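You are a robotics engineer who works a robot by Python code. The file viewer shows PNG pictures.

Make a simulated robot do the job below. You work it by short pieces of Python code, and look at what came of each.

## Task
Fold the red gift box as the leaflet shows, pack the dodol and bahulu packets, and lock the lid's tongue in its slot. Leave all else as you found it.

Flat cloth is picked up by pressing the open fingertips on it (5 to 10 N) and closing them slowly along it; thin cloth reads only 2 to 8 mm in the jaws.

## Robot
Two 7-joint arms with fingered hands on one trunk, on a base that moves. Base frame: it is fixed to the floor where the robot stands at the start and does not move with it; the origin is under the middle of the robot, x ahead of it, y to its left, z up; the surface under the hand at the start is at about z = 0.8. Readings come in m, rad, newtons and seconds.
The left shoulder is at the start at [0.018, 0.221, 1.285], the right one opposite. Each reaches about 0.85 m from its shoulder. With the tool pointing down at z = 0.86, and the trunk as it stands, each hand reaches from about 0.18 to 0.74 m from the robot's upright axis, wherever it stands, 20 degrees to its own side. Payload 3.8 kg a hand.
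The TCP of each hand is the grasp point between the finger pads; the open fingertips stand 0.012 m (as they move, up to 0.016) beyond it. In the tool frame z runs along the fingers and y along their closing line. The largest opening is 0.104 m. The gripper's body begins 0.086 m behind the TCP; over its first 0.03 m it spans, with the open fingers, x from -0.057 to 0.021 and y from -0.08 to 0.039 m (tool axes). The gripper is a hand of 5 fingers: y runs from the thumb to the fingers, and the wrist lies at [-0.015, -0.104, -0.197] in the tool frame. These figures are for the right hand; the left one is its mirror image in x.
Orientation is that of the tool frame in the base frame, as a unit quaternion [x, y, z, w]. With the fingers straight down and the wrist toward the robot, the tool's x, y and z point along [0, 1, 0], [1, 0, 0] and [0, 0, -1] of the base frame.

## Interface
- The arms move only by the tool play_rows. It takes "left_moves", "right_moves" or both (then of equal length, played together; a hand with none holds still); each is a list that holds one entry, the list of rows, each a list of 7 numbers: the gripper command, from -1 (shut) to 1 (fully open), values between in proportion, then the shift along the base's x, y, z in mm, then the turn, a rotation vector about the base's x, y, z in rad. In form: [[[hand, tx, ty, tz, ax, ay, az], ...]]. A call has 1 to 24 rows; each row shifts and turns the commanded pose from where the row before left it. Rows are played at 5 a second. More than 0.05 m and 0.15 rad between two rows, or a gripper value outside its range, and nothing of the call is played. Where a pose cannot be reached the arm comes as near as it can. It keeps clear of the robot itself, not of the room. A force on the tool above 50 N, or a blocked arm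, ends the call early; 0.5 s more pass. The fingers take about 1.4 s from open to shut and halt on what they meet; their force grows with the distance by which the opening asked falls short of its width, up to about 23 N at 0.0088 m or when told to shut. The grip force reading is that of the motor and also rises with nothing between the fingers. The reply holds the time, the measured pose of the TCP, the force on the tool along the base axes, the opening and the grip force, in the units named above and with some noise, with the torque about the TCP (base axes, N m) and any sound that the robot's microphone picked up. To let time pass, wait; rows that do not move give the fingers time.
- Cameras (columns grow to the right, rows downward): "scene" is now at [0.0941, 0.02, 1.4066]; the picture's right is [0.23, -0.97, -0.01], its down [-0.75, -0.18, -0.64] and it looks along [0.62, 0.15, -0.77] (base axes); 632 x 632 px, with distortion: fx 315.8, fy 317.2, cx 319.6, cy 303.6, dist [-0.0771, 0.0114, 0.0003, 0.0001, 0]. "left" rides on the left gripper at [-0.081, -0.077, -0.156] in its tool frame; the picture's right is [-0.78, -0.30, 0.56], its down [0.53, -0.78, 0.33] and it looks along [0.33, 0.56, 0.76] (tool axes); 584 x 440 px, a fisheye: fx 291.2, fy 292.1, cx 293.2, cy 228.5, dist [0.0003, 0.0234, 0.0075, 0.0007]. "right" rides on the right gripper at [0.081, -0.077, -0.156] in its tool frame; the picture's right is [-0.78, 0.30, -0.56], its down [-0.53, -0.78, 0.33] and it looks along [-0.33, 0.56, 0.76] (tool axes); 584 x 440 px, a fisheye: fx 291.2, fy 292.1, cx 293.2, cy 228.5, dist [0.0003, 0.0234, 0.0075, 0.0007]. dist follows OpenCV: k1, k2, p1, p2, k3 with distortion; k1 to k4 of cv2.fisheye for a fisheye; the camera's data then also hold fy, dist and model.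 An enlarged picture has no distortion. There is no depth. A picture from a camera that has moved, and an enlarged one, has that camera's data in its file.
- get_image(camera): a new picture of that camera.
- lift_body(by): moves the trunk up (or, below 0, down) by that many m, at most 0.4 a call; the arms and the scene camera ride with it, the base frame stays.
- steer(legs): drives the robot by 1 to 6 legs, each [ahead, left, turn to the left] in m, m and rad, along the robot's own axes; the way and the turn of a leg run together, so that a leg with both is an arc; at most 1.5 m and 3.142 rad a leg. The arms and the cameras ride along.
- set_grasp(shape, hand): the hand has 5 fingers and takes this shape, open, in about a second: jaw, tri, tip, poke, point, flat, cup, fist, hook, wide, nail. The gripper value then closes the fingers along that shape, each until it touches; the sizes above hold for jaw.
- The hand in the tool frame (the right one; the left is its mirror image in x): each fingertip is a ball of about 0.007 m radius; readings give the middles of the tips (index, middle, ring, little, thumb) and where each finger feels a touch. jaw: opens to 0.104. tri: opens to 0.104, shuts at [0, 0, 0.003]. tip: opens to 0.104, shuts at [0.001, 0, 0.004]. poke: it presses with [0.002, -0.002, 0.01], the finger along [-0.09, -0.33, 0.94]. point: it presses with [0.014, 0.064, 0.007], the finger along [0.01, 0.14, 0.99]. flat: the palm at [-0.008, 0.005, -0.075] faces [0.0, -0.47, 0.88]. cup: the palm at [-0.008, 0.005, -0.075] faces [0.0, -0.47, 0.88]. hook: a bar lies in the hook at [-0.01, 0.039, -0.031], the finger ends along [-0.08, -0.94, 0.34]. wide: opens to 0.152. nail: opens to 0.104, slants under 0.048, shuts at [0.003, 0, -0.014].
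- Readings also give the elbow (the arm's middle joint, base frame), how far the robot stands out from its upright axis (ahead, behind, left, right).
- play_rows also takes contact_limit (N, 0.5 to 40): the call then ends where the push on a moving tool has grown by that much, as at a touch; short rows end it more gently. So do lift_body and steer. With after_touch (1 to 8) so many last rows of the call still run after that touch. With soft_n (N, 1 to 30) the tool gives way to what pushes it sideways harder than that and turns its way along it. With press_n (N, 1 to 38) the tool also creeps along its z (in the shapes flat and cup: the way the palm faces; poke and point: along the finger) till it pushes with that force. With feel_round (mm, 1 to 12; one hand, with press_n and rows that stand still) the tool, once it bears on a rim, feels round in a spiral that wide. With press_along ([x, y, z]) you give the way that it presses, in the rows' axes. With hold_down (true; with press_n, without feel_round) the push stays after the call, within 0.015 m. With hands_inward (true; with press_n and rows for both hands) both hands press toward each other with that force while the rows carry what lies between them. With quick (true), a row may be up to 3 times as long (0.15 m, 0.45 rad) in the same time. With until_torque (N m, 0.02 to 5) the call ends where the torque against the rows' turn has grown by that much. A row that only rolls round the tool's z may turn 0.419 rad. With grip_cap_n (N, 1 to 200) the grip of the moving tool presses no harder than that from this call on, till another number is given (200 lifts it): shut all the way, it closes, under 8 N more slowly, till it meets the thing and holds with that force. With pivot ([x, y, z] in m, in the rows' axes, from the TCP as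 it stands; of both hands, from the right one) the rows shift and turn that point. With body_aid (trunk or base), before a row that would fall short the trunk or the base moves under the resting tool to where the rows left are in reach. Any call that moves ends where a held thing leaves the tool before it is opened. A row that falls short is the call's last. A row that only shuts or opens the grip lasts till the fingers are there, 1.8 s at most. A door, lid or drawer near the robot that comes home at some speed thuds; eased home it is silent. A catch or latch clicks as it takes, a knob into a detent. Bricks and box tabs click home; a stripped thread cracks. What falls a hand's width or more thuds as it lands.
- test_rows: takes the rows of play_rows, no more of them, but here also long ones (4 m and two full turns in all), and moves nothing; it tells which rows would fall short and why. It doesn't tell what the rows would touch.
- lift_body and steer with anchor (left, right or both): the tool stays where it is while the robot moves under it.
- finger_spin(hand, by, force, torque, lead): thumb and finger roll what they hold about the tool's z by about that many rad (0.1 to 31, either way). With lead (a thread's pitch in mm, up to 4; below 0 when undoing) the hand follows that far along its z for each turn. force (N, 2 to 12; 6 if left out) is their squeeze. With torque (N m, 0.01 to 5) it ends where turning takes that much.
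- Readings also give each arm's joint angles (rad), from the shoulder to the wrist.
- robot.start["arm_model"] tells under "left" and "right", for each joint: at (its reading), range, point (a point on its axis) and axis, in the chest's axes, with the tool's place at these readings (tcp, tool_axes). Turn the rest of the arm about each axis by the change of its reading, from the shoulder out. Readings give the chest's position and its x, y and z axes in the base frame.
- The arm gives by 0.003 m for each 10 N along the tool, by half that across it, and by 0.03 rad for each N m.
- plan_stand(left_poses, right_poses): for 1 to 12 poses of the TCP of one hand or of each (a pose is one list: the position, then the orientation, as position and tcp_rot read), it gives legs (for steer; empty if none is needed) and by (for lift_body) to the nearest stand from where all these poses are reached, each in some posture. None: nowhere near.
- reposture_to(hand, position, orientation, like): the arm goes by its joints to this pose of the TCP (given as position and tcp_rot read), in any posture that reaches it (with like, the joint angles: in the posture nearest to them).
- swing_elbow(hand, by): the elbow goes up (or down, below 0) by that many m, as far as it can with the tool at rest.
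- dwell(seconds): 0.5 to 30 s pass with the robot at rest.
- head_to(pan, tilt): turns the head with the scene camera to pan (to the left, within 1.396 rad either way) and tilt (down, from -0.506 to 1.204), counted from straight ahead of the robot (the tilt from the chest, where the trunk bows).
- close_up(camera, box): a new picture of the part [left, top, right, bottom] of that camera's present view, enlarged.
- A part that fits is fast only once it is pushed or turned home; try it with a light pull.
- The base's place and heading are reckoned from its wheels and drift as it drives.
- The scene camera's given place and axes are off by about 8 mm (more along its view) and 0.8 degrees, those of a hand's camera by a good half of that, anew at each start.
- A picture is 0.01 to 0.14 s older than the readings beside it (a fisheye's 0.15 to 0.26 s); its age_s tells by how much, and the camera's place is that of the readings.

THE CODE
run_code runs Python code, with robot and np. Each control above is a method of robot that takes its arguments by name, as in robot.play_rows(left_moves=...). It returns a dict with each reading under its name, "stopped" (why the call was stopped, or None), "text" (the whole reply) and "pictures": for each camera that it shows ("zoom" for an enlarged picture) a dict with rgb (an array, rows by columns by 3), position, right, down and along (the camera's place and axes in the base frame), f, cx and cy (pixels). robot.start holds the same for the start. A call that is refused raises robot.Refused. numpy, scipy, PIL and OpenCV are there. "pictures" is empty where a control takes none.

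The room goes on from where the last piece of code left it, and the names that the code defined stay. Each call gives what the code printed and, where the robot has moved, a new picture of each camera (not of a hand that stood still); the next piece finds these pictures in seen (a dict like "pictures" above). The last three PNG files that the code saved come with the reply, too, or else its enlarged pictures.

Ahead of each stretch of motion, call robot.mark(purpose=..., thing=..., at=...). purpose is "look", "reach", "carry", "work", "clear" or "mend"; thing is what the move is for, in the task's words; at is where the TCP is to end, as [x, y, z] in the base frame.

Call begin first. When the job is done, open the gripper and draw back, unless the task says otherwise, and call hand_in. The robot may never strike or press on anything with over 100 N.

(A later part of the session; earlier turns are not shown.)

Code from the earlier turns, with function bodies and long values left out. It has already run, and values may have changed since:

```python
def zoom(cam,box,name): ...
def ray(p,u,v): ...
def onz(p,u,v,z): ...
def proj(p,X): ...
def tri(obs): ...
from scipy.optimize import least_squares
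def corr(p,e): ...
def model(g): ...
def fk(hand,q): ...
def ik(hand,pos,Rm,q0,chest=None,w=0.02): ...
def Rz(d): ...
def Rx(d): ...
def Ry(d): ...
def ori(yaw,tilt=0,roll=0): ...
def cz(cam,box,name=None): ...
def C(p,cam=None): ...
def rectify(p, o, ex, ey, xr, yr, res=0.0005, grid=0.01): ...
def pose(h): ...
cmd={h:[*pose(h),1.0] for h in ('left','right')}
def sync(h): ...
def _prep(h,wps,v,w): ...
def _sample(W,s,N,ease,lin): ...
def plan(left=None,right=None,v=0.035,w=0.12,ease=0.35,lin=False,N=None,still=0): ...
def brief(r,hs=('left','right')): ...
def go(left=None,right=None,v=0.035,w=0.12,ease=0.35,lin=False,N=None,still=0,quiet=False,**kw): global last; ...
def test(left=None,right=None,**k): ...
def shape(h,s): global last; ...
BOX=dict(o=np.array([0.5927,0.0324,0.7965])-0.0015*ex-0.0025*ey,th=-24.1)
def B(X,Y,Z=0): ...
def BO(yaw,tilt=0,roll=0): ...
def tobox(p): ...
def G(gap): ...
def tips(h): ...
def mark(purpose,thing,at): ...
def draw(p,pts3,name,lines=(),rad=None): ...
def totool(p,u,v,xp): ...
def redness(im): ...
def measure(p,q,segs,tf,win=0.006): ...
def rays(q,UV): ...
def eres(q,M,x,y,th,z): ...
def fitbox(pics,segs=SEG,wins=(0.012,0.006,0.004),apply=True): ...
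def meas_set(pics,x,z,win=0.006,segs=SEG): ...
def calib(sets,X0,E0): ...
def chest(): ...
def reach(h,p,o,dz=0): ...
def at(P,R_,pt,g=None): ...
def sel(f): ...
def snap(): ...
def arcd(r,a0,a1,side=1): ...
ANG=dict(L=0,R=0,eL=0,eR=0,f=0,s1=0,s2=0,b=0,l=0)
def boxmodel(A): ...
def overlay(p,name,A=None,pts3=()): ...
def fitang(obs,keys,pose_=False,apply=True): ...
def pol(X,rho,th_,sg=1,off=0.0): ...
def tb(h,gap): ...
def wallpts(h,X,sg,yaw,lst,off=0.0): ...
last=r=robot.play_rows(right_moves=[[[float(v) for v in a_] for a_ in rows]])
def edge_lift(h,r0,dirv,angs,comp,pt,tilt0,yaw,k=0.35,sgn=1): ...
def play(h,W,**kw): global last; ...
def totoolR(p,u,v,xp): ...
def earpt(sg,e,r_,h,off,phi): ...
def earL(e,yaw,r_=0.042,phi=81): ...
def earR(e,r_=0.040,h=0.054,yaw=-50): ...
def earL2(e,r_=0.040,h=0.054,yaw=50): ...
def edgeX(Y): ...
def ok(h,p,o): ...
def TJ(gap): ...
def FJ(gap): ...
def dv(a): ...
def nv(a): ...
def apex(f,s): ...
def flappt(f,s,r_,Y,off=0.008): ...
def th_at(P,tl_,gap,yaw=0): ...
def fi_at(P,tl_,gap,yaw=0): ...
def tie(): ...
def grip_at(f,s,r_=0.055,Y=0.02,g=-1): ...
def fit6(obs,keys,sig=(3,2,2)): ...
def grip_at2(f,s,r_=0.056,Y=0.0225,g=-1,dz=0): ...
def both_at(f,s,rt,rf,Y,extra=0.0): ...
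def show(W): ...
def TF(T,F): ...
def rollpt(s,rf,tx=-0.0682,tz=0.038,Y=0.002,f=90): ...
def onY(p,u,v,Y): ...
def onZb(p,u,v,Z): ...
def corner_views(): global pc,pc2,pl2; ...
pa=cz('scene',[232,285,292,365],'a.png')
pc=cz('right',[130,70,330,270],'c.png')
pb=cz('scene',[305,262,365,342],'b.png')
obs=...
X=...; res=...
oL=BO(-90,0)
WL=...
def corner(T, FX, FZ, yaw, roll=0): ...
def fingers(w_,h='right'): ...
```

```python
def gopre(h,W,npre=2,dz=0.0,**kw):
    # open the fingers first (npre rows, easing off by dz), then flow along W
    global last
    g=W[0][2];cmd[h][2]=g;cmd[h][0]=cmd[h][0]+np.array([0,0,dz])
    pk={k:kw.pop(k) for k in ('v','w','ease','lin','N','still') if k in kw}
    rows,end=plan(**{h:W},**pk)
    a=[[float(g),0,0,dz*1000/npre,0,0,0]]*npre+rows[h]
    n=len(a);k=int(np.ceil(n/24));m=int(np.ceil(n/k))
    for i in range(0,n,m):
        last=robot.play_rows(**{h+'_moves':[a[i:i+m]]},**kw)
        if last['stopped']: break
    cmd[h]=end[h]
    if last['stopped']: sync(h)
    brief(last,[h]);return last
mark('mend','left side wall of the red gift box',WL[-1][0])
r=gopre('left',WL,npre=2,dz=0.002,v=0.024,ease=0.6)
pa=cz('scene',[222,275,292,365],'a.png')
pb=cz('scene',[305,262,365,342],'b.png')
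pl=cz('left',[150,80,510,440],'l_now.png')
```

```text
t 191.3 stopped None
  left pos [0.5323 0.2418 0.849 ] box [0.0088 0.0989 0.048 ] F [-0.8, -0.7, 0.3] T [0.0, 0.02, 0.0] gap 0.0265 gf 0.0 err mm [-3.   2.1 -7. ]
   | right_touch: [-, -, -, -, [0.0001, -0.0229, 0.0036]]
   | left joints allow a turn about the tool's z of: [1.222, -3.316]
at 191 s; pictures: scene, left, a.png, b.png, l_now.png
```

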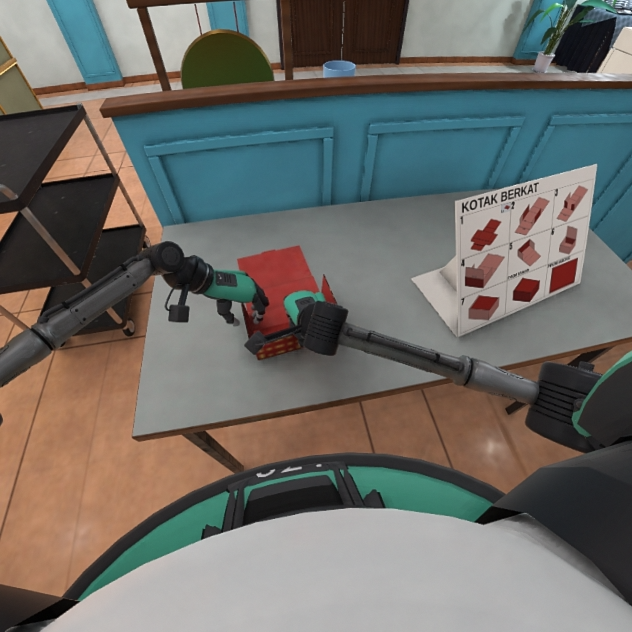

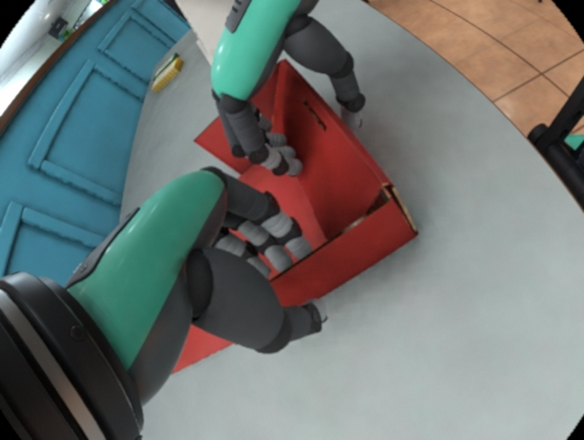

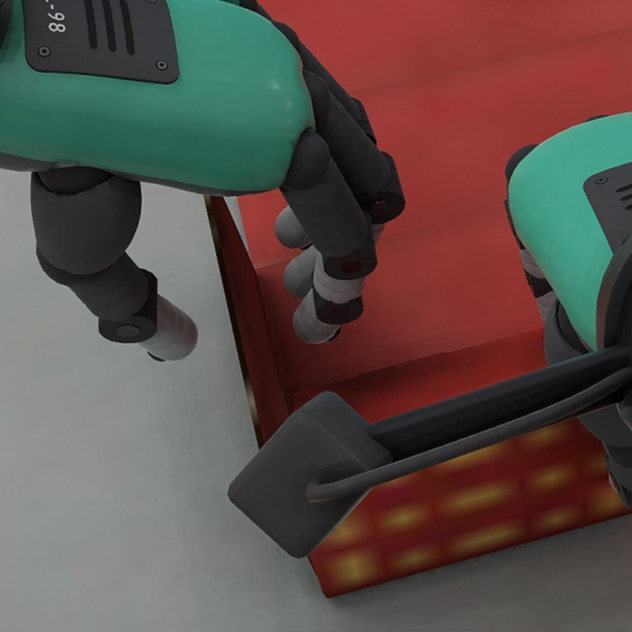

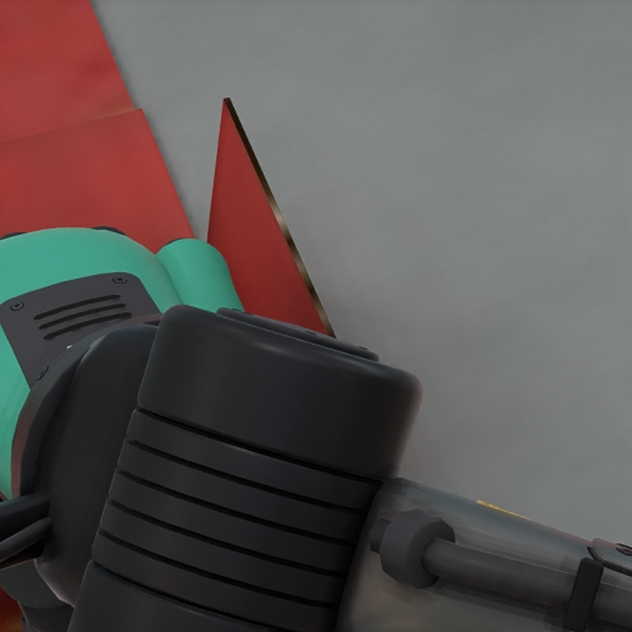

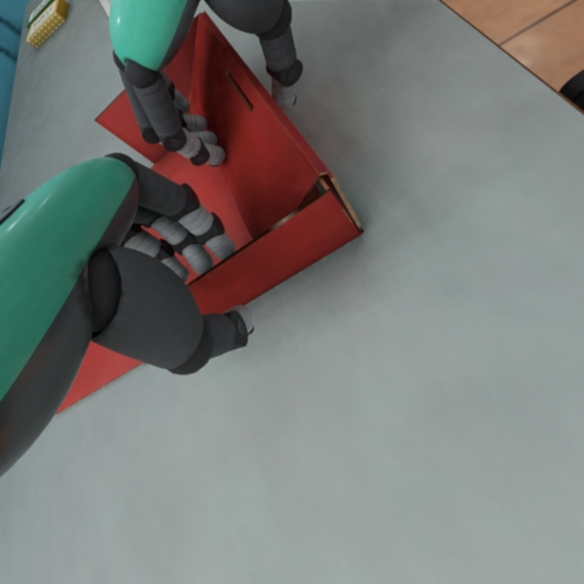

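```python
pl2=cz('left',[355,160,425,230],'l2.png')
pl3=cz('left',[250,45,430,245],'l3.png')
pc=cz('right',[130,70,330,270],'c.png')
```

```text
at 191 s; pictures: l2.png, l3.png, c.png
```

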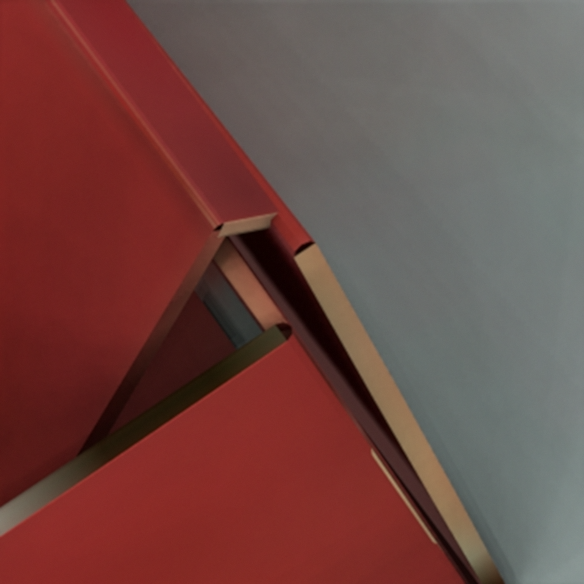

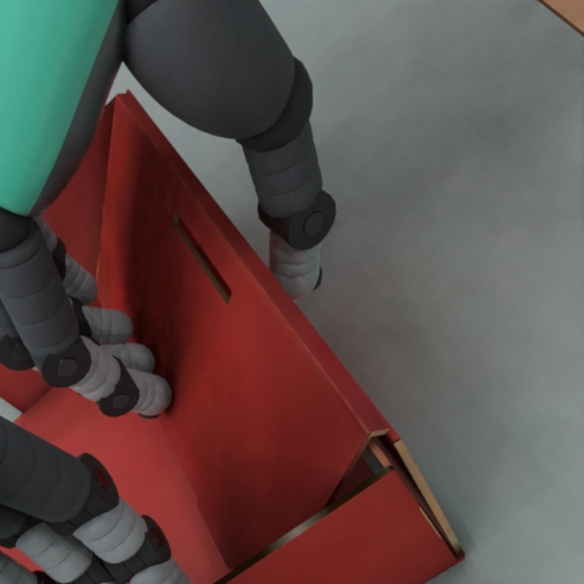

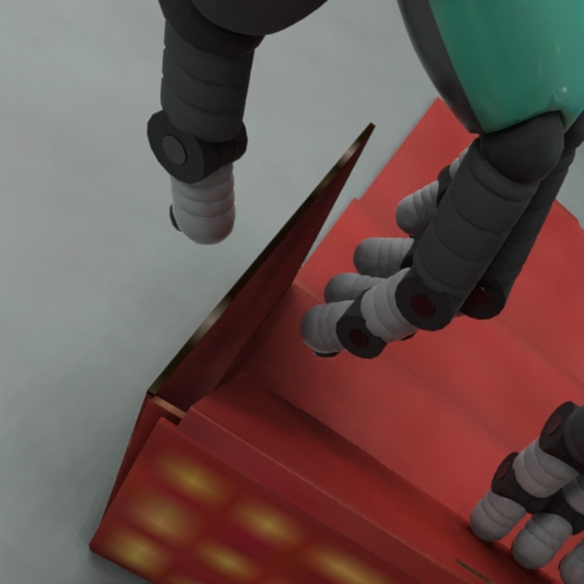

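```python
ANG.update(s1=65,s2=75,f=86)
obs=[(pc,{'bfL':(91,548),'ftL':(163,417),'tfL':(149,393),'tbL':(373,124),'btL':(356,200),'lidL':(438,98),'bbL':(294,283)}),
     (pa,{'bfL':(327,597),'bbL':(256,268)}),
     (pb,{'tbR':(227,98),'btR':(141,109)}),
     (pl3,{'bfL':(461,557),'ftL':(398,441),'tfL':(391,469),'ftR':(128,91),'inL':(226,573)})]
fitang(obs,['L','R','f','s2'],pose_=True,apply=True)
q=onZb(pl2,305,249,0.0796);print('ftL',q)
Ys=q[1]-0.0025
h1=onY(pl2,273,220,Ys);h2=onY(pl2,222,232,Ys);print('h1',h1,'h2',h2,'len',np.linalg.norm(h2-h1),'a',np.degrees(np.arctan2(h2[2]-h1[2],h2[0]-h1[0])))
fl=onY(pl2,90,448,Ys-0.0008);print('flap',fl,np.degrees(np.arctan2(fl[0]-h2[0],h2[2]-fl[2])))
fw=onY(pl2,485,578,q[1]);print('front',fw)
for Z in (0.076,0.078,0.080): print('ear',onZb(pl2,276,320,Z),onZb(pl2,226,255,Z),'wall',onZb(pl2,283,330,Z+0.001))
print('cam',tobox(pl2['position']))
print(np.round([tobox(t) for t in tips('left')],4))
```

```text
{'L': np.float64(85.3), 'R': np.float64(87.1), 'f': np.float64(85.7), 's2': np.float64(67.9)} [ 0.5145  0.1446 -2.4321] res mm [2.5 0.6 1.9 1.9 1.9 1.3 1.6 1.1 2.4 2.3 3.2 4.  7.  3.7 8.  9.4]
ftL [-0.0653  0.0992  0.0796]
h1 [-0.0648  0.0967  0.0807] h2 [-0.0618  0.0967  0.083 ] len 0.003736772102629246 a 37.360124143140034
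flap [-0.0461  0.0959  0.0682] 46.77733756854492
front [-0.0634  0.0992  0.0174]
ear [-0.0614  0.1002  0.076 ] [-0.0613  0.0938  0.076 ] wall [-0.0613  0.1017  0.077 ]
ear [-0.0614  0.1014  0.078 ] [-0.0612  0.0951  0.078 ] wall [-0.0613  0.1029  0.079 ]
ear [-0.0613  0.1026  0.08  ] [-0.0612  0.0964  0.08  ] wall [-0.0613  0.104   0.081 ]
cam [-0.0642  0.1767  0.2058]
[[0.008  0.0767 0.0438]
 [0.0249 0.0776 0.0439]
 [0.0406 0.0765 0.0477]
 [0.0564 0.0743 0.0593]
 [0.0138 0.1198 0.0453]]
at 191 s; pictures: none, as the robot has not moved
```

```python
pc2=cz('right',[155,180,215,240],'c2.png')
pl2=cz('left',[355,160,425,230],'l2.png')
print(tobox(pl2['position']),tobox(pc2['position']))
```

```text
[-0.0642  0.1767  0.2058] [-0.1341  0.0762  0.1908]
at 191 s; pictures: c2.png, l2.png
```

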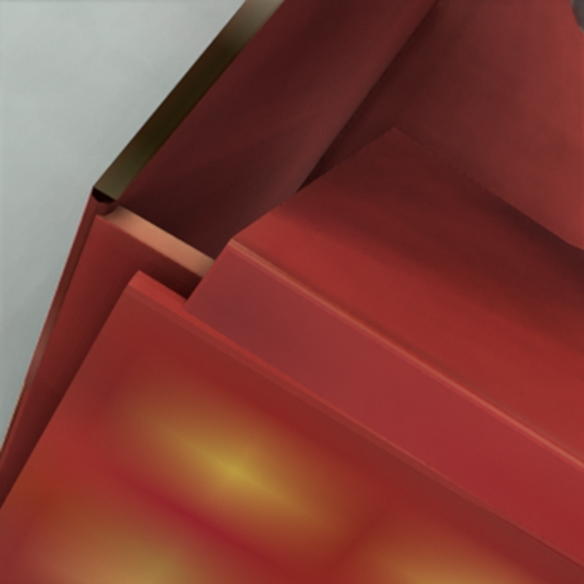

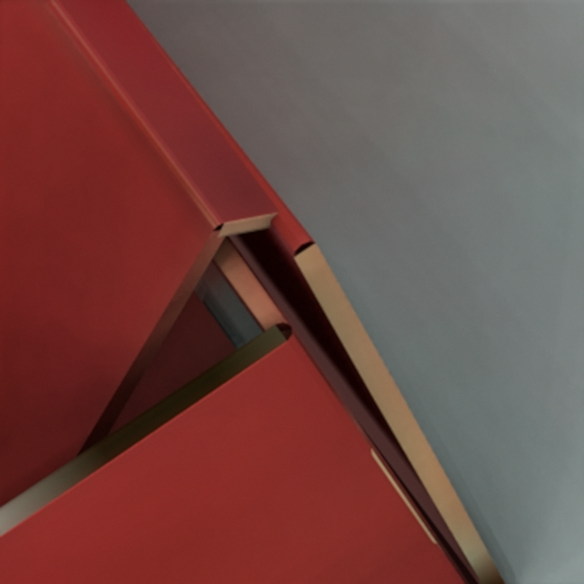

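```python
pts={'ft':((139,276),(305,249)),'wall':((103,194),(283,331)),'h1':((189,306),(273,219)),'h2':((234,241),(220,229)),'ear0':((112,213),(277,323))}
Q={}
for k,(a,b) in pts.items():
    X,res=tri([(C(pc2),*a),(C(pl2),*b)]);Q[k]=tobox(X);print(k,Q[k],res,'rel mm',((Q[k]-Q['ft'])*1000).round(1))
```

```text
ft [-0.0644  0.0926  0.0716] [1.9, 1.9] rel mm [0. 0. 0.]
wall [-0.0603  0.097   0.0713] [1.7, 1.7] rel mm [ 4.1  4.4 -0.4]
h1 [-0.064   0.0891  0.0714] [1.7, 1.7] rel mm [ 0.3 -3.4 -0.2]
h2 [-0.0607  0.0893  0.0748] [2.0, 2.0] rel mm [ 3.7 -3.3  3.2]
ear0 [-0.0604  0.0959  0.0704] [1.5, 1.5] rel mm [ 4.   3.3 -1.2]
at 191 s; pictures: none, as the robot has not moved
```

```python
sync('left');q=tobox(cmd['left'][0]);print(q)
oL=BO(-90,0)
mark('work','left side wall of the red gift box',B(q[0],q[1]-0.007,q[2]))
r=go(left=[(B(q[0],q[1]-0.002,q[2]+0.001),oL,-1)],N=2,ease=0,still=2,grip_cap_n=200)
q=tobox(pose('left')[0])
r=go(left=[(B(q[0],q[1]-0.0055,q[2]),oL,-1)],N=7,ease=0.8,press_n=15,hold_down=True,still=2)
print(np.round([tobox(t) for t in tips('left')],4), last['left_touch'])
pc2=cz('right',[155,180,215,240],'c2.png')
pl2=cz('left',[355,160,425,230],'l2.png')
pa=cz('scene',[222,275,292,365],'a.png')
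```

```text
[0.0137 0.0979 0.048 ]
t 192.6 stopped None
  left pos [0.5339 0.2401 0.8519] box [0.0153 0.0962 0.0509] F [-0.9, 0.3, 0.2] T [0.0, 0.02, 0.0] gap 0.0 gf 22.9 err mm [1.7 0.3 1.9]
   | left_mean force: [0.04, -0.19, 0.29]
   | left_touch: [[-0.0065, -0.0004, 0.0049], [0.01, -0.0006, 0.0053], [0.0283, -0.0012, 0.0007], -, [-0.0007, -0.0022, 0.0038]]
   | right_mean force: [-0.34, -0.01, 0.44]
   | left joints allow a turn about the tool's z of: [1.222, -3.316]
t 194.7 stopped None
  left pos [0.5336 0.2339 0.8504] box [0.0153 0.09   0.0494] F [-5.0, 3.1, 14.5] T [0.09, 0.03, -0.09] gap 0.0 gf 23.0 err mm [0. 0. 0.]
   | left_mean force: [-4.81, 3.19, 14.9]
   | left_still pressing with: 15
   | left_touch: [[-0.0052, -0.001, 0.0041], [0.0107, -0.0026, 0.0028], [0.0273, -0.0028, 0.0], [0.0421, -0.0031, -0.0124], [-0.0003, -0.0033, 0.0025]]
   | right_mean force: [0.97, 0.12, 0.62]
   | right_touch: [-, [-0.0124, 0.0242, 0.0077], -, -, -]
   | left joints allow a turn about the tool's z of: [1.222, -3.665]
[[0.0095 0.0865 0.0451]
 [0.0248 0.0864 0.0462]
 [0.0436 0.0873 0.05  ]
 [0.0581 0.087  0.0617]
 [0.0154 0.0969 0.0466]] [[-0.0052, -0.001, 0.0041], [0.0107, -0.0026, 0.0028], [0.0273, -0.0028, 0.0], [0.0421, -0.0031, -0.0124], [-0.0003, -0.0033, 0.0025]]
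at 195 s; pictures: scene, left, c2.png, l2.png, a.png
```

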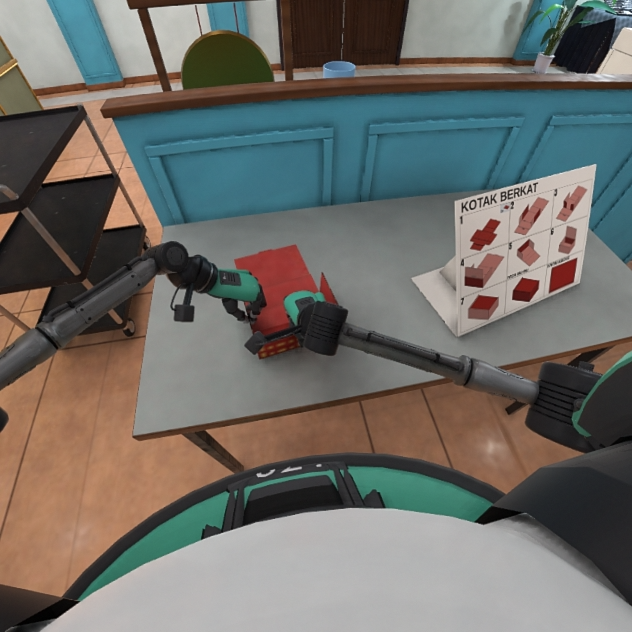

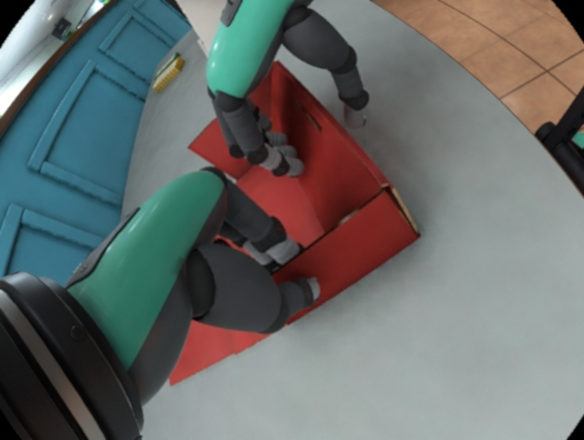

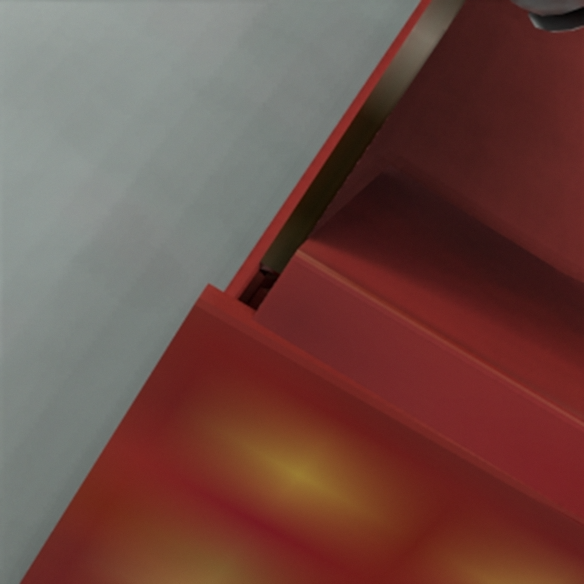

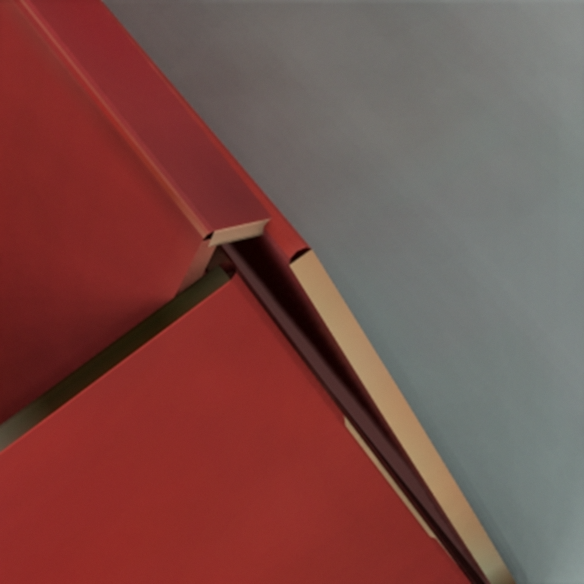

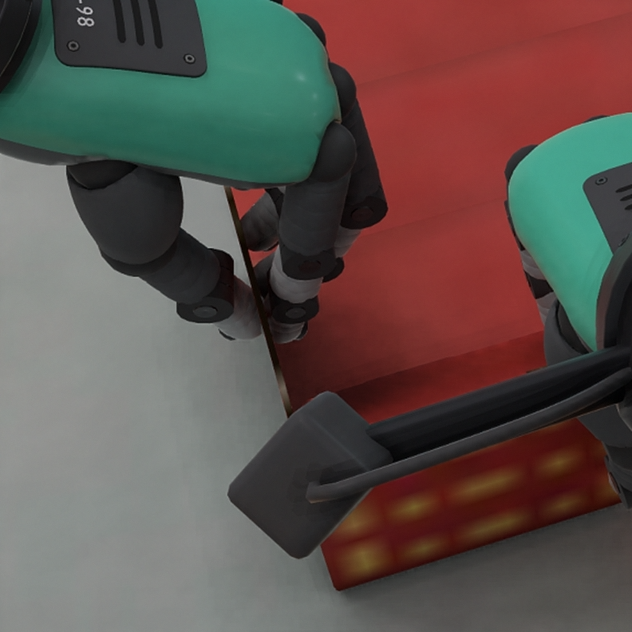

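```python
pb=cz('scene',[295,255,365,345],'b.png')
pf=cz('scene',[225,235,335,365],'f.png')
pc=cz('right',[130,70,330,270],'c.png')
```

```text
at 195 s; pictures: b.png, f.png, c.png
```

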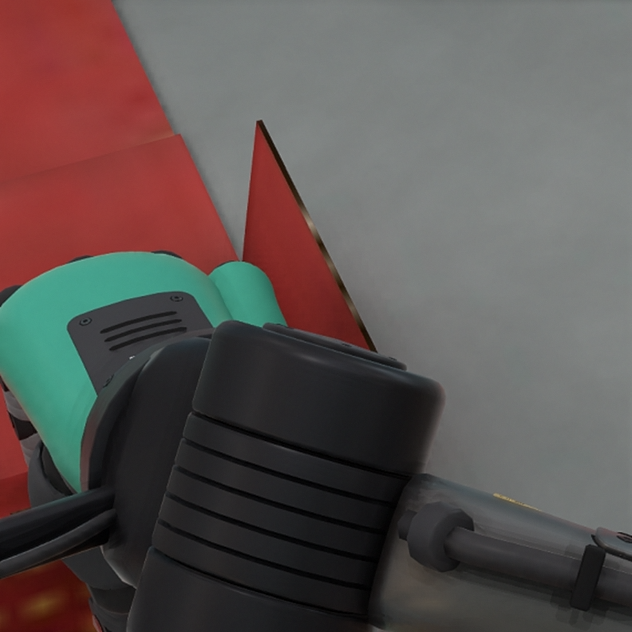

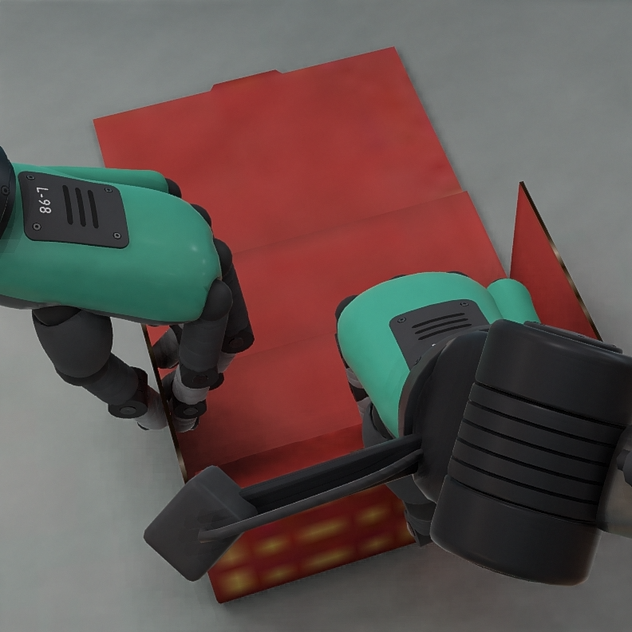

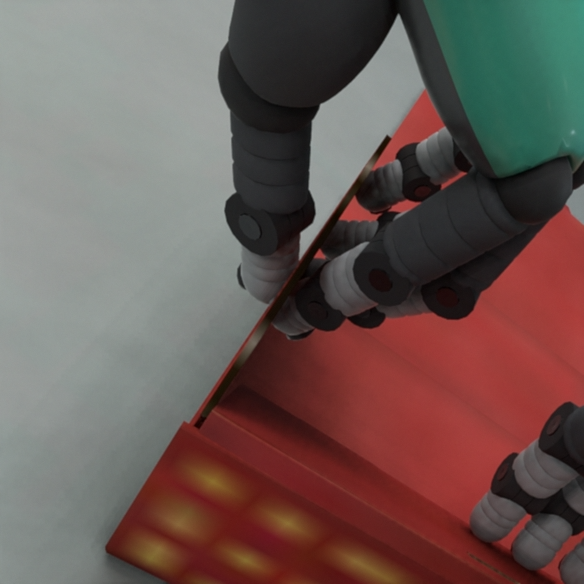

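```python
ANG.update(s1=55,s2=82,f=86,L=91)
obs=[(pc,{'bfL':(106,549),'ftL':(184,422),'tbL':(389,137),'inL':(240,387)}),
     (pa,{'bfL':(339,590)}),
     (pf,{'lidL':(94,120),'lidR':(394,47),'btR':(465,190),'tbR':(522,182),'bfL':(221,603)}),
     (pb,{'tbR':(260,121),'btR':(178,134)})]
fitang(obs,['L','R','f','s2'],pose_=True,apply=True)
print(np.round([tobox(t) for t in tips('right')],4))
WR=[corner((-0.078,-0.045,0.040),-0.013,0.042,18,2),
    corner((-0.079,-0.090,0.044),-0.013,0.042,38,5),
    corner((-0.073,-0.110,0.047),-0.013,0.042,48,7),
    corner((-0.058,-0.113,0.049),-0.013,0.042,55,9),
    corner((-0.050,-0.108,0.050),-0.013,0.042,58,10)]
for w_ in WR: print('gap %.3f'%((w_[2]+1)*0.052));print(fingers(w_).round(3).tolist())
test(right=WR,v=0.015,w=0.08)
reach('right',WR[-1][0],WR[-1][1])
w_=corner((-0.050,-0.099,0.050),-0.049,0.034,82,12);reach('right',w_[0],w_[1]);print((w_[2]+1)*0.052)
```

```text
{'L': np.float64(91.3), 'R': np.float64(85.9), 'f': np.float64(86.6), 's2': np.float64(86.0)} [0.5193 0.1441 0.3253] res mm [2.2 1.5 0.1 0.6 1.3 2.4 0.6 1.6 0.5 1.6 0.5 1.1]
[[-0.0154  0.0032  0.0414]
 [-0.0165 -0.0136  0.0425]
 [-0.0174 -0.0298  0.046 ]
 [-0.016  -0.0452  0.0586]
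 [-0.0763  0.0001  0.0374]]
gap 0.057
[[-0.013, -0.018, 0.042], [-0.008, -0.034, 0.041], [-0.003, -0.05, 0.045], [0.002, -0.065, 0.058], [-0.078, -0.045, 0.04], [-0.145, -0.09, 0.235], [-0.148, 0.012, 0.199], [-0.026, -0.023, 0.131]]
gap 0.075
[[-0.013, -0.031, 0.042], [-0.003, -0.044, 0.041], [0.008, -0.058, 0.043], [0.018, -0.07, 0.056], [-0.079, -0.09, 0.044], [-0.104, -0.151, 0.242], [-0.144, -0.056, 0.209], [-0.024, -0.046, 0.132]]
gap 0.083
[[-0.013, -0.034, 0.042], [-0.001, -0.046, 0.04], [0.012, -0.057, 0.042], [0.025, -0.068, 0.054], [-0.073, -0.11, 0.047], [-0.075, -0.171, 0.245], [-0.133, -0.085, 0.215], [-0.019, -0.054, 0.132]]
gap 0.074
[[-0.013, -0.038, 0.042], [0.001, -0.048, 0.039], [0.015, -0.058, 0.041], [0.029, -0.067, 0.052], [-0.058, -0.113, 0.049], [-0.046, -0.177, 0.247], [-0.115, -0.098, 0.22], [-0.01, -0.055, 0.132]]
gap 0.066
[[-0.013, -0.037, 0.042], [0.001, -0.046, 0.039], [0.016, -0.055, 0.04], [0.031, -0.064, 0.051], [-0.05, -0.108, 0.05], [-0.032, -0.173, 0.249], [-0.105, -0.098, 0.223], [-0.005, -0.05, 0.132]]
every row is in reach
right fingertips at the last pose, as now bent (base frame): [[0.499, 0.098, 0.843], [0.514, 0.088, 0.84], [0.528, 0.08, 0.841], [0.545, 0.074, 0.85], [0.473, 0.043, 0.849]]
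right [0.491 0.07  0.85 ] [ 0.55  0.47 -0.66  1.39  1.15 -1.27 -0.7 ] 0.0 0.0 elbow [ 0.17 -0.11  1.07] wrist [ 0.49 -0.03  1.05]
right [0.474 0.071 0.845] [ 0.7   0.35 -0.78  1.24  1.07 -1.55 -0.96] 0.0 0.0 elbow [ 0.21 -0.08  1.08] wrist [0.52 0.02 1.06]
0.039947345061705955
at 195 s; pictures: scene
```

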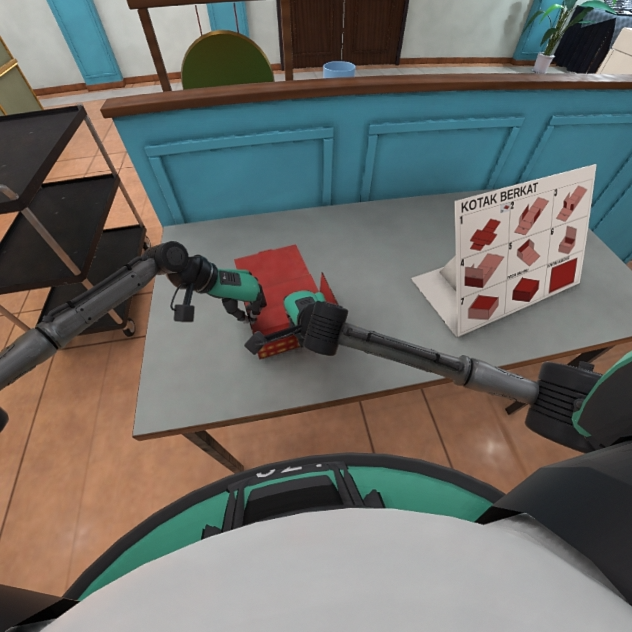

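```python
print([ (j['range']) for j in robot.start['arm_model']['right']['joints']] if 'joints' in robot.start['arm_model']['right'] else robot.start['arm_model']['right'].keys())
sync('right')
WR=[corner((-0.081,-0.045,0.040),-0.016,0.042,18,2),
    corner((-0.082,-0.090,0.044),-0.016,0.042,38,5),
    corner((-0.075,-0.113,0.047),-0.016,0.042,48,7),
    corner((-0.059,-0.116,0.049),-0.016,0.042,55,9),
    corner((-0.051,-0.110,0.050),-0.016,0.042,58,10)]
W2=[corner((-0.050,-0.097,0.050),-0.016,0.042,59,10)]
mark('work','right side wall of the red gift box',W2[-1][0])
r=go(right=WR,v=0.015,w=0.09,ease=0.5)
print(np.round([tobox(t) for t in tips('right')],4), last['right_touch'])
r=go(right=W2,v=0.003,ease=0.2,contact_limit=3)
print(np.round([tobox(t) for t in tips('right')],4), last['right_touch'], last['left_contact_force'])
pl2=cz('left',[355,160,425,230],'l2.png')
ps=cz('scene',[240,240,380,380],'s_now.png')
```

```text
dict_keys(['at', 'range', 'point', 'axis', 'slides', 'tcp', 'tool_axes'])
t 198.2 stopped None
  right pos [0.4887 0.0676 0.851 ] box [-0.031  -0.0764  0.05  ] F [0.1, 0.0, -0.4] T [0.04, -0.01, 0.01] gap 0.0654 gf 0.0 err mm [-0.8  1.2  1.4]
   | left_still pressing with: 15
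   | left_touch: [[-0.0052, -0.0008, 0.0036], [0.0111, -0.0018, 0.0016], [0.0276, -0.0032, 0.0009], [0.0423, -0.003, -0.0117], [-0.0001, -0.0028, 0.0031]]
   | right_touch: [[0.0101, 0.0437, 0.0109], -, -, -, -]
   | right joints allow a turn about the tool's z of: [3.316, -1.047]
[[-0.0146 -0.0378  0.044 ]
 [-0.0022 -0.0503  0.0401]
 [ 0.0114 -0.0589  0.0415]
 [ 0.0291 -0.0648  0.0507]
 [-0.0534 -0.1113  0.0509]] [[0.0101, 0.0437, 0.0109], None, None, None, None]
t 199.8 stopped None
  right pos [0.4908 0.0806 0.8514] box [-0.0288 -0.0634  0.0504] F [0.4, -1.1, 1.0] T [0.02, -0.03, 0.0] gap 0.0642 gf 0.0 err mm [0.9 0.7 1.8]
   | left_still pressing with: 15
   | left_touch: [[-0.005, -0.0013, 0.0039], [0.0111, -0.0023, 0.0018], [0.0288, -0.002, -0.0001], [0.0418, -0.0029, -0.0116], [-0.0001, -0.003, 0.0037]]
   | right_touch: [[0.0102, 0.0404, 0.0121], -, -, -, [0.0025, -0.0334, 0.0029]]
   | right joints allow a turn about the tool's z of: [3.316, -1.047]
[[-0.0149 -0.0274  0.0431]
 [-0.0005 -0.0368  0.0406]
 [ 0.0133 -0.0451  0.0421]
 [ 0.031  -0.0507  0.0514]
 [-0.0504 -0.0969  0.0507]] [[0.0102, 0.0404, 0.0121], None, None, None, [0.0025, -0.0334, 0.0029]] [-3.6, 1.7, 15.4]
at 200 s; pictures: scene, right, l2.png, s_now.png
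```

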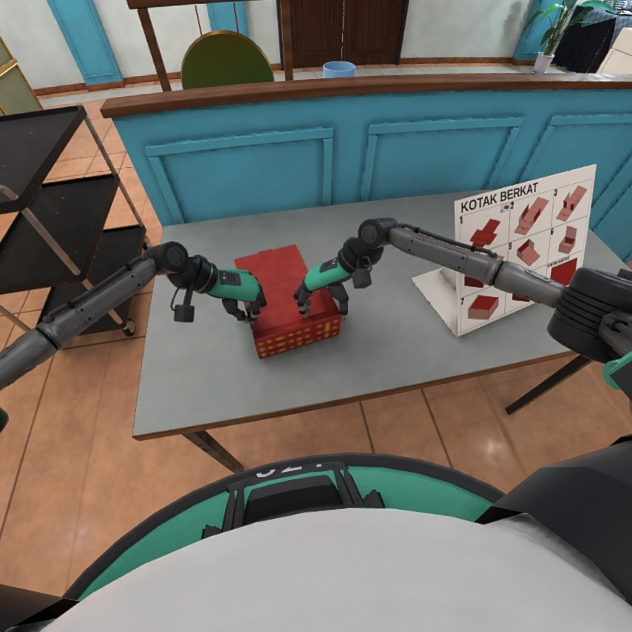

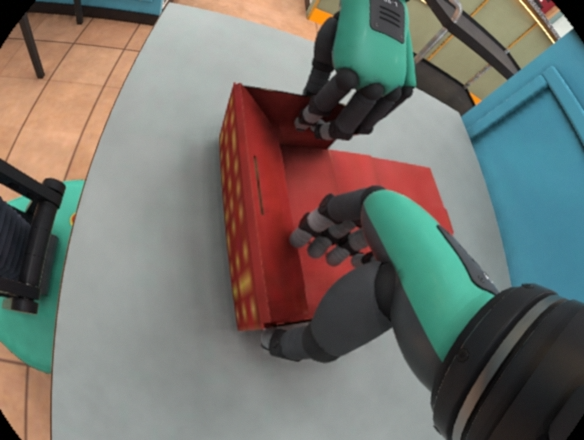

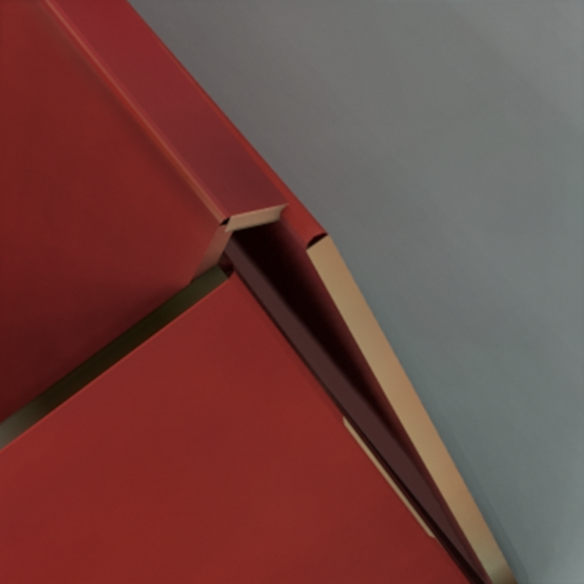

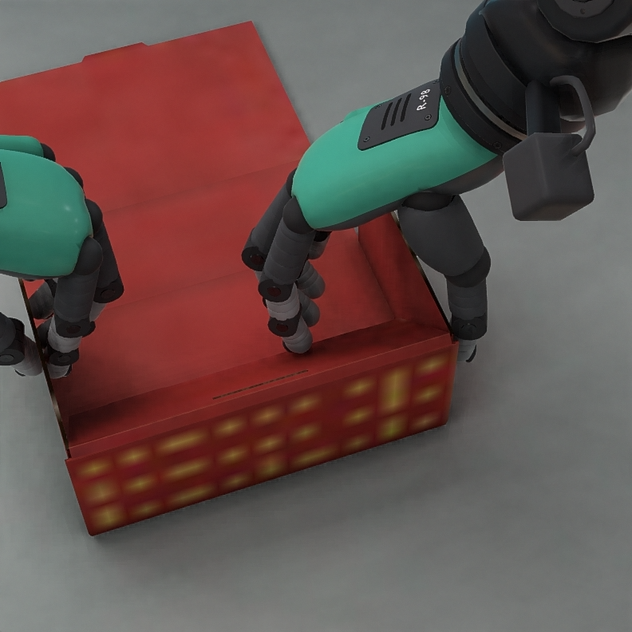

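```python
pc2=cz('right',[235,295,305,365],'c2.png')
pb=cz('scene',[315,290,360,335],'b.png')
print(robot.start['arm_model']['right']['range'], last['right_joint angles'])
```

```text
[[-1.15192, 2.96706], [-0.40143, 2.56563], [-2.56563, 2.56563], [0.03491, 2.51327], [-2.86234, 2.86234], [-2.00713, 2.00713], [-3.00197, 3.00197]] [0.857, 0.654, -1.176, 1.408, 1.478, -0.997, -0.604]
at 200 s; pictures: c2.png, b.png
```

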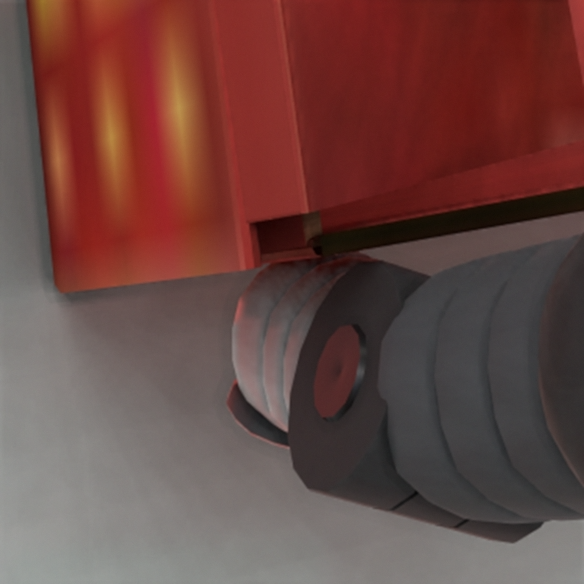

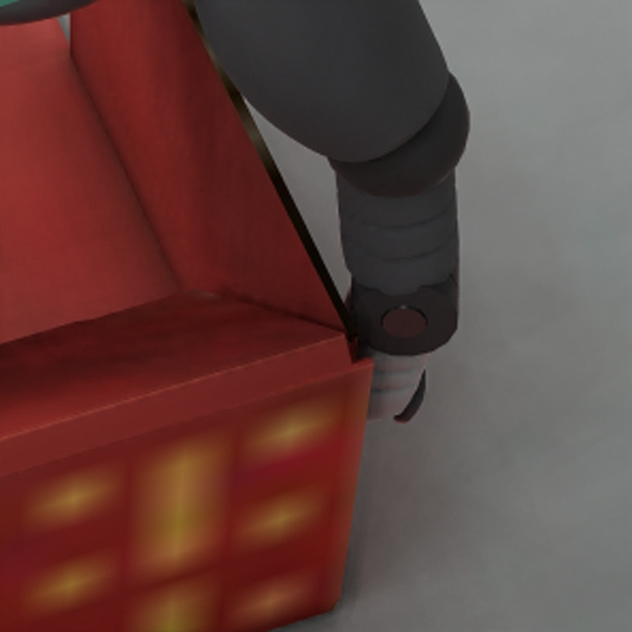

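```python
T0=(-0.050,-0.0975,0.049)
W3=[corner(T0,-0.026,0.037,65,11),corner(T0,-0.038,0.032,74,12),corner(T0,-0.051,0.029,84,13)]
for w_ in W3: print('gap %.3f'%((w_[2]+1)*0.052),fingers(w_).round(3).tolist())
mark('work','inner flap of the red gift box',W3[-1][0])
r=go(right=W3,N=12,ease=0.4,contact_limit=4)
print(np.round([tobox(t) for t in tips('right')],4), last['right_touch'], last['left_contact_force'])
pl2=cz('left',[355,160,425,230],'l2.png')
pl3=cz('left',[250,45,430,245],'l3.png')
ps=cz('scene',[240,240,380,380],'s_now.png')
```

```text
gap 0.057 [[-0.026, -0.031, 0.037], [-0.011, -0.039, 0.034], [0.005, -0.046, 0.034], [0.021, -0.052, 0.045], [-0.05, -0.097, 0.049], [-0.017, -0.152, 0.25], [-0.1, -0.088, 0.224], [-0.01, -0.034, 0.126]]
gap 0.054 [[-0.038, -0.033, 0.032], [-0.022, -0.039, 0.029], [-0.005, -0.043, 0.029], [0.012, -0.046, 0.039], [-0.05, -0.097, 0.049], [-0.002, -0.132, 0.252], [-0.094, -0.084, 0.226], [-0.018, -0.024, 0.12]]
gap 0.040 [[-0.051, -0.048, 0.029], [-0.035, -0.051, 0.025], [-0.017, -0.053, 0.026], [0.001, -0.051, 0.035], [-0.05, -0.097, 0.049], [0.009, -0.104, 0.255], [-0.091, -0.075, 0.228], [-0.03, -0.018, 0.111]]
t 201.0 stopped stopped in row 4 (right hand): the force on the tool changed by as much as was asked; the commanded pose now lies on the row's line, as far along as the tool got
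  right pos [0.4877 0.0785 0.8497] box [-0.0319 -0.0655  0.0487] F [0.8, -0.1, -0.2] T [0.03, -0.05, 0.0] gap 0.0541 gf 0.0 err mm [0. 0. 0.]
   | left_still pressing with: 15
   | left_touch: [[-0.0043, -0.0011, 0.0041], [0.0113, -0.0022, 0.0032], [0.0281, -0.0027, 0.0007], [0.043, -0.0033, -0.0117], [-0.0002, -0.0026, 0.0029]]
   | right_touch: [[0.009, 0.0359, 0.0115], -, -, -, [0.0026, -0.029, 0.0031]]
   | right joints allow a turn about the tool's z of: [3.316, -1.047]
   | stopped in row 4 (right hand): the force on the tool changed by as much as was asked; the commanded pose now lies on the row's line, as far along as the tool got
[[-0.0223 -0.0329  0.042 ]
 [-0.0073 -0.0409  0.0398]
 [ 0.0068 -0.0479  0.0397]
 [ 0.0253 -0.0532  0.0479]
 [-0.0491 -0.0956  0.0503]] [[0.009, 0.0359, 0.0115], None, None, None, [0.0026, -0.029, 0.0031]] [-4.1, 1.1, 15.8]
at 201 s; pictures: scene, right, l2.png, l3.png, s_now.png
```

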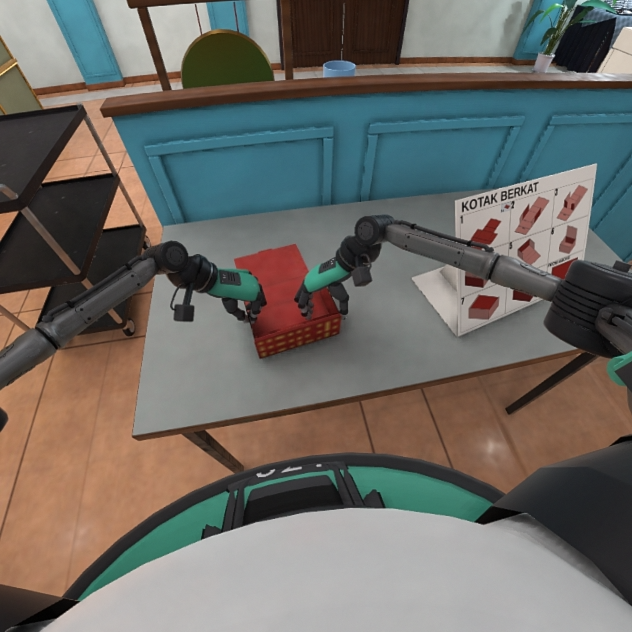

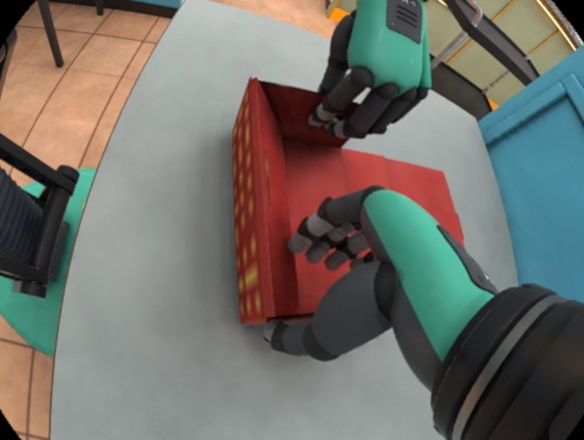

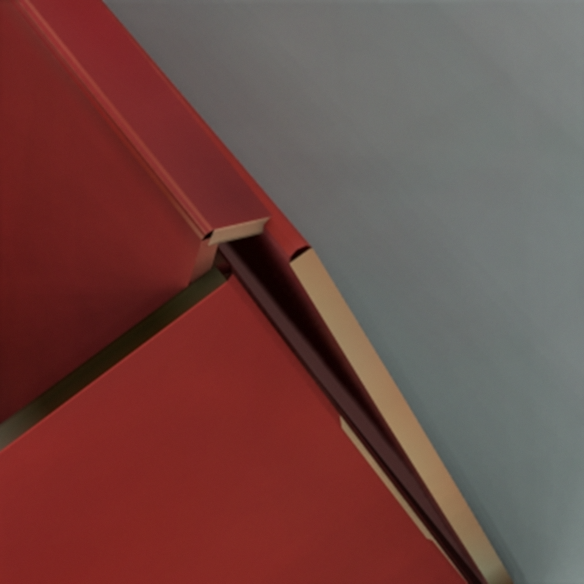

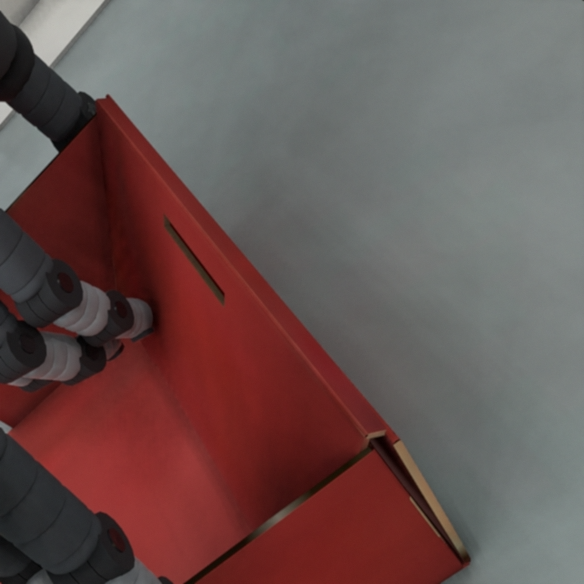

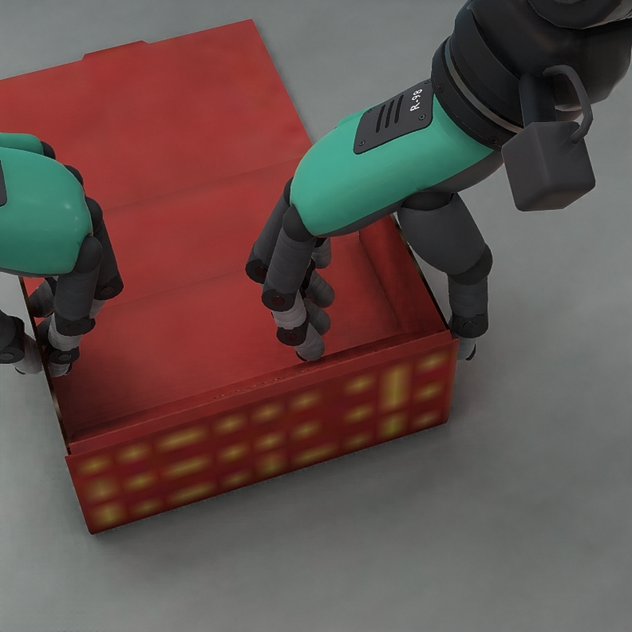

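```python
def corner2(T,FX,FZ,gap,roll):
    T=np.array(T,float)
    def f(x):
        yaw,tl=x;R_=BO(yaw,tl,roll)
        v=Rz(-BOX['th'])@R_@(FJ(gap)+[0.006,0,0]-TJ(gap))+T
        return [v[0]-FX,v[2]-FZ]
    s=least_squares(f,[70,5]);yaw,tl=s.x
    return at(B(*T),BO(yaw,tl,roll),TJ(gap),G(gap))
gp=0.054;cmd['right'][2]=G(gp)
T0=(-0.0495,-0.0972,0.049)
W3=[corner2(T0,-0.030,0.036,gp,11.5),corner2(T0,-0.040,0.032,gp,12),corner2(T0,-0.051,0.029,gp,13)]
for w_ in W3: print(fingers(w_).round(3).tolist())
r=go(right=W3,N=10,ease=0.4,contact_limit=5)
print(np.round([tobox(t) for t in tips('right')],4), last['right_touch'], last['left_contact_force'])
pl2=cz('left',[355,160,425,230],'l2.png')
pl3=cz('left',[250,45,430,245],'l3.png')
ps=cz('scene',[240,240,380,380],'s_now.png')
```

```text
[[-0.03, -0.033, 0.036], [-0.015, -0.04, 0.033], [0.001, -0.047, 0.033], [0.018, -0.051, 0.044], [-0.05, -0.097, 0.049], [-0.012, -0.148, 0.251], [-0.098, -0.088, 0.225], [-0.012, -0.032, 0.125]]
[[-0.04, -0.032, 0.032], [-0.024, -0.037, 0.029], [-0.007, -0.041, 0.029], [0.011, -0.042, 0.039], [-0.05, -0.097, 0.049], [0.0, -0.13, 0.252], [-0.094, -0.085, 0.226], [-0.021, -0.023, 0.12]]
[[-0.051, -0.032, 0.029], [-0.035, -0.034, 0.025], [-0.017, -0.036, 0.025], [0.001, -0.034, 0.035], [-0.05, -0.097, 0.049], [0.009, -0.112, 0.252], [-0.092, -0.085, 0.227], [-0.031, -0.016, 0.116]]
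t 203.7 stopped None
  right pos [0.4735 0.0785 0.8427] box [-0.0461 -0.0654  0.0417] F [2.6, 0.0, -0.5] T [0.03, -0.02, -0.05] gap 0.0543 gf 0.0 err mm [ 0.4 -1.4  0.5]
   | left_still pressing with: 15
   | left_touch: [[-0.0059, -0.0014, 0.0036], [0.0111, -0.0028, 0.0024], [0.0277, -0.0027, 0.0006], [0.0435, -0.0029, -0.0121], [-0.0002, -0.0027, 0.0039]]
   | right_touch: [[0.011, 0.0341, 0.0052], -, -, -, [0.0009, -0.0336, -0.0268]]
   | right joints allow a turn about the tool's z of: [2.967, -0.698]
[[-0.0492 -0.032   0.0282]
 [-0.034  -0.0352  0.0251]
 [-0.0167 -0.0364  0.0259]
 [ 0.001  -0.0325  0.0327]
 [-0.0496 -0.0991  0.0493]] [[0.011, 0.0341, 0.0052], None, None, None, [0.0009, -0.0336, -0.0268]] [-3.0, 1.9, 14.9]
at 204 s; pictures: scene, right, l2.png, l3.png, s_now.png
```

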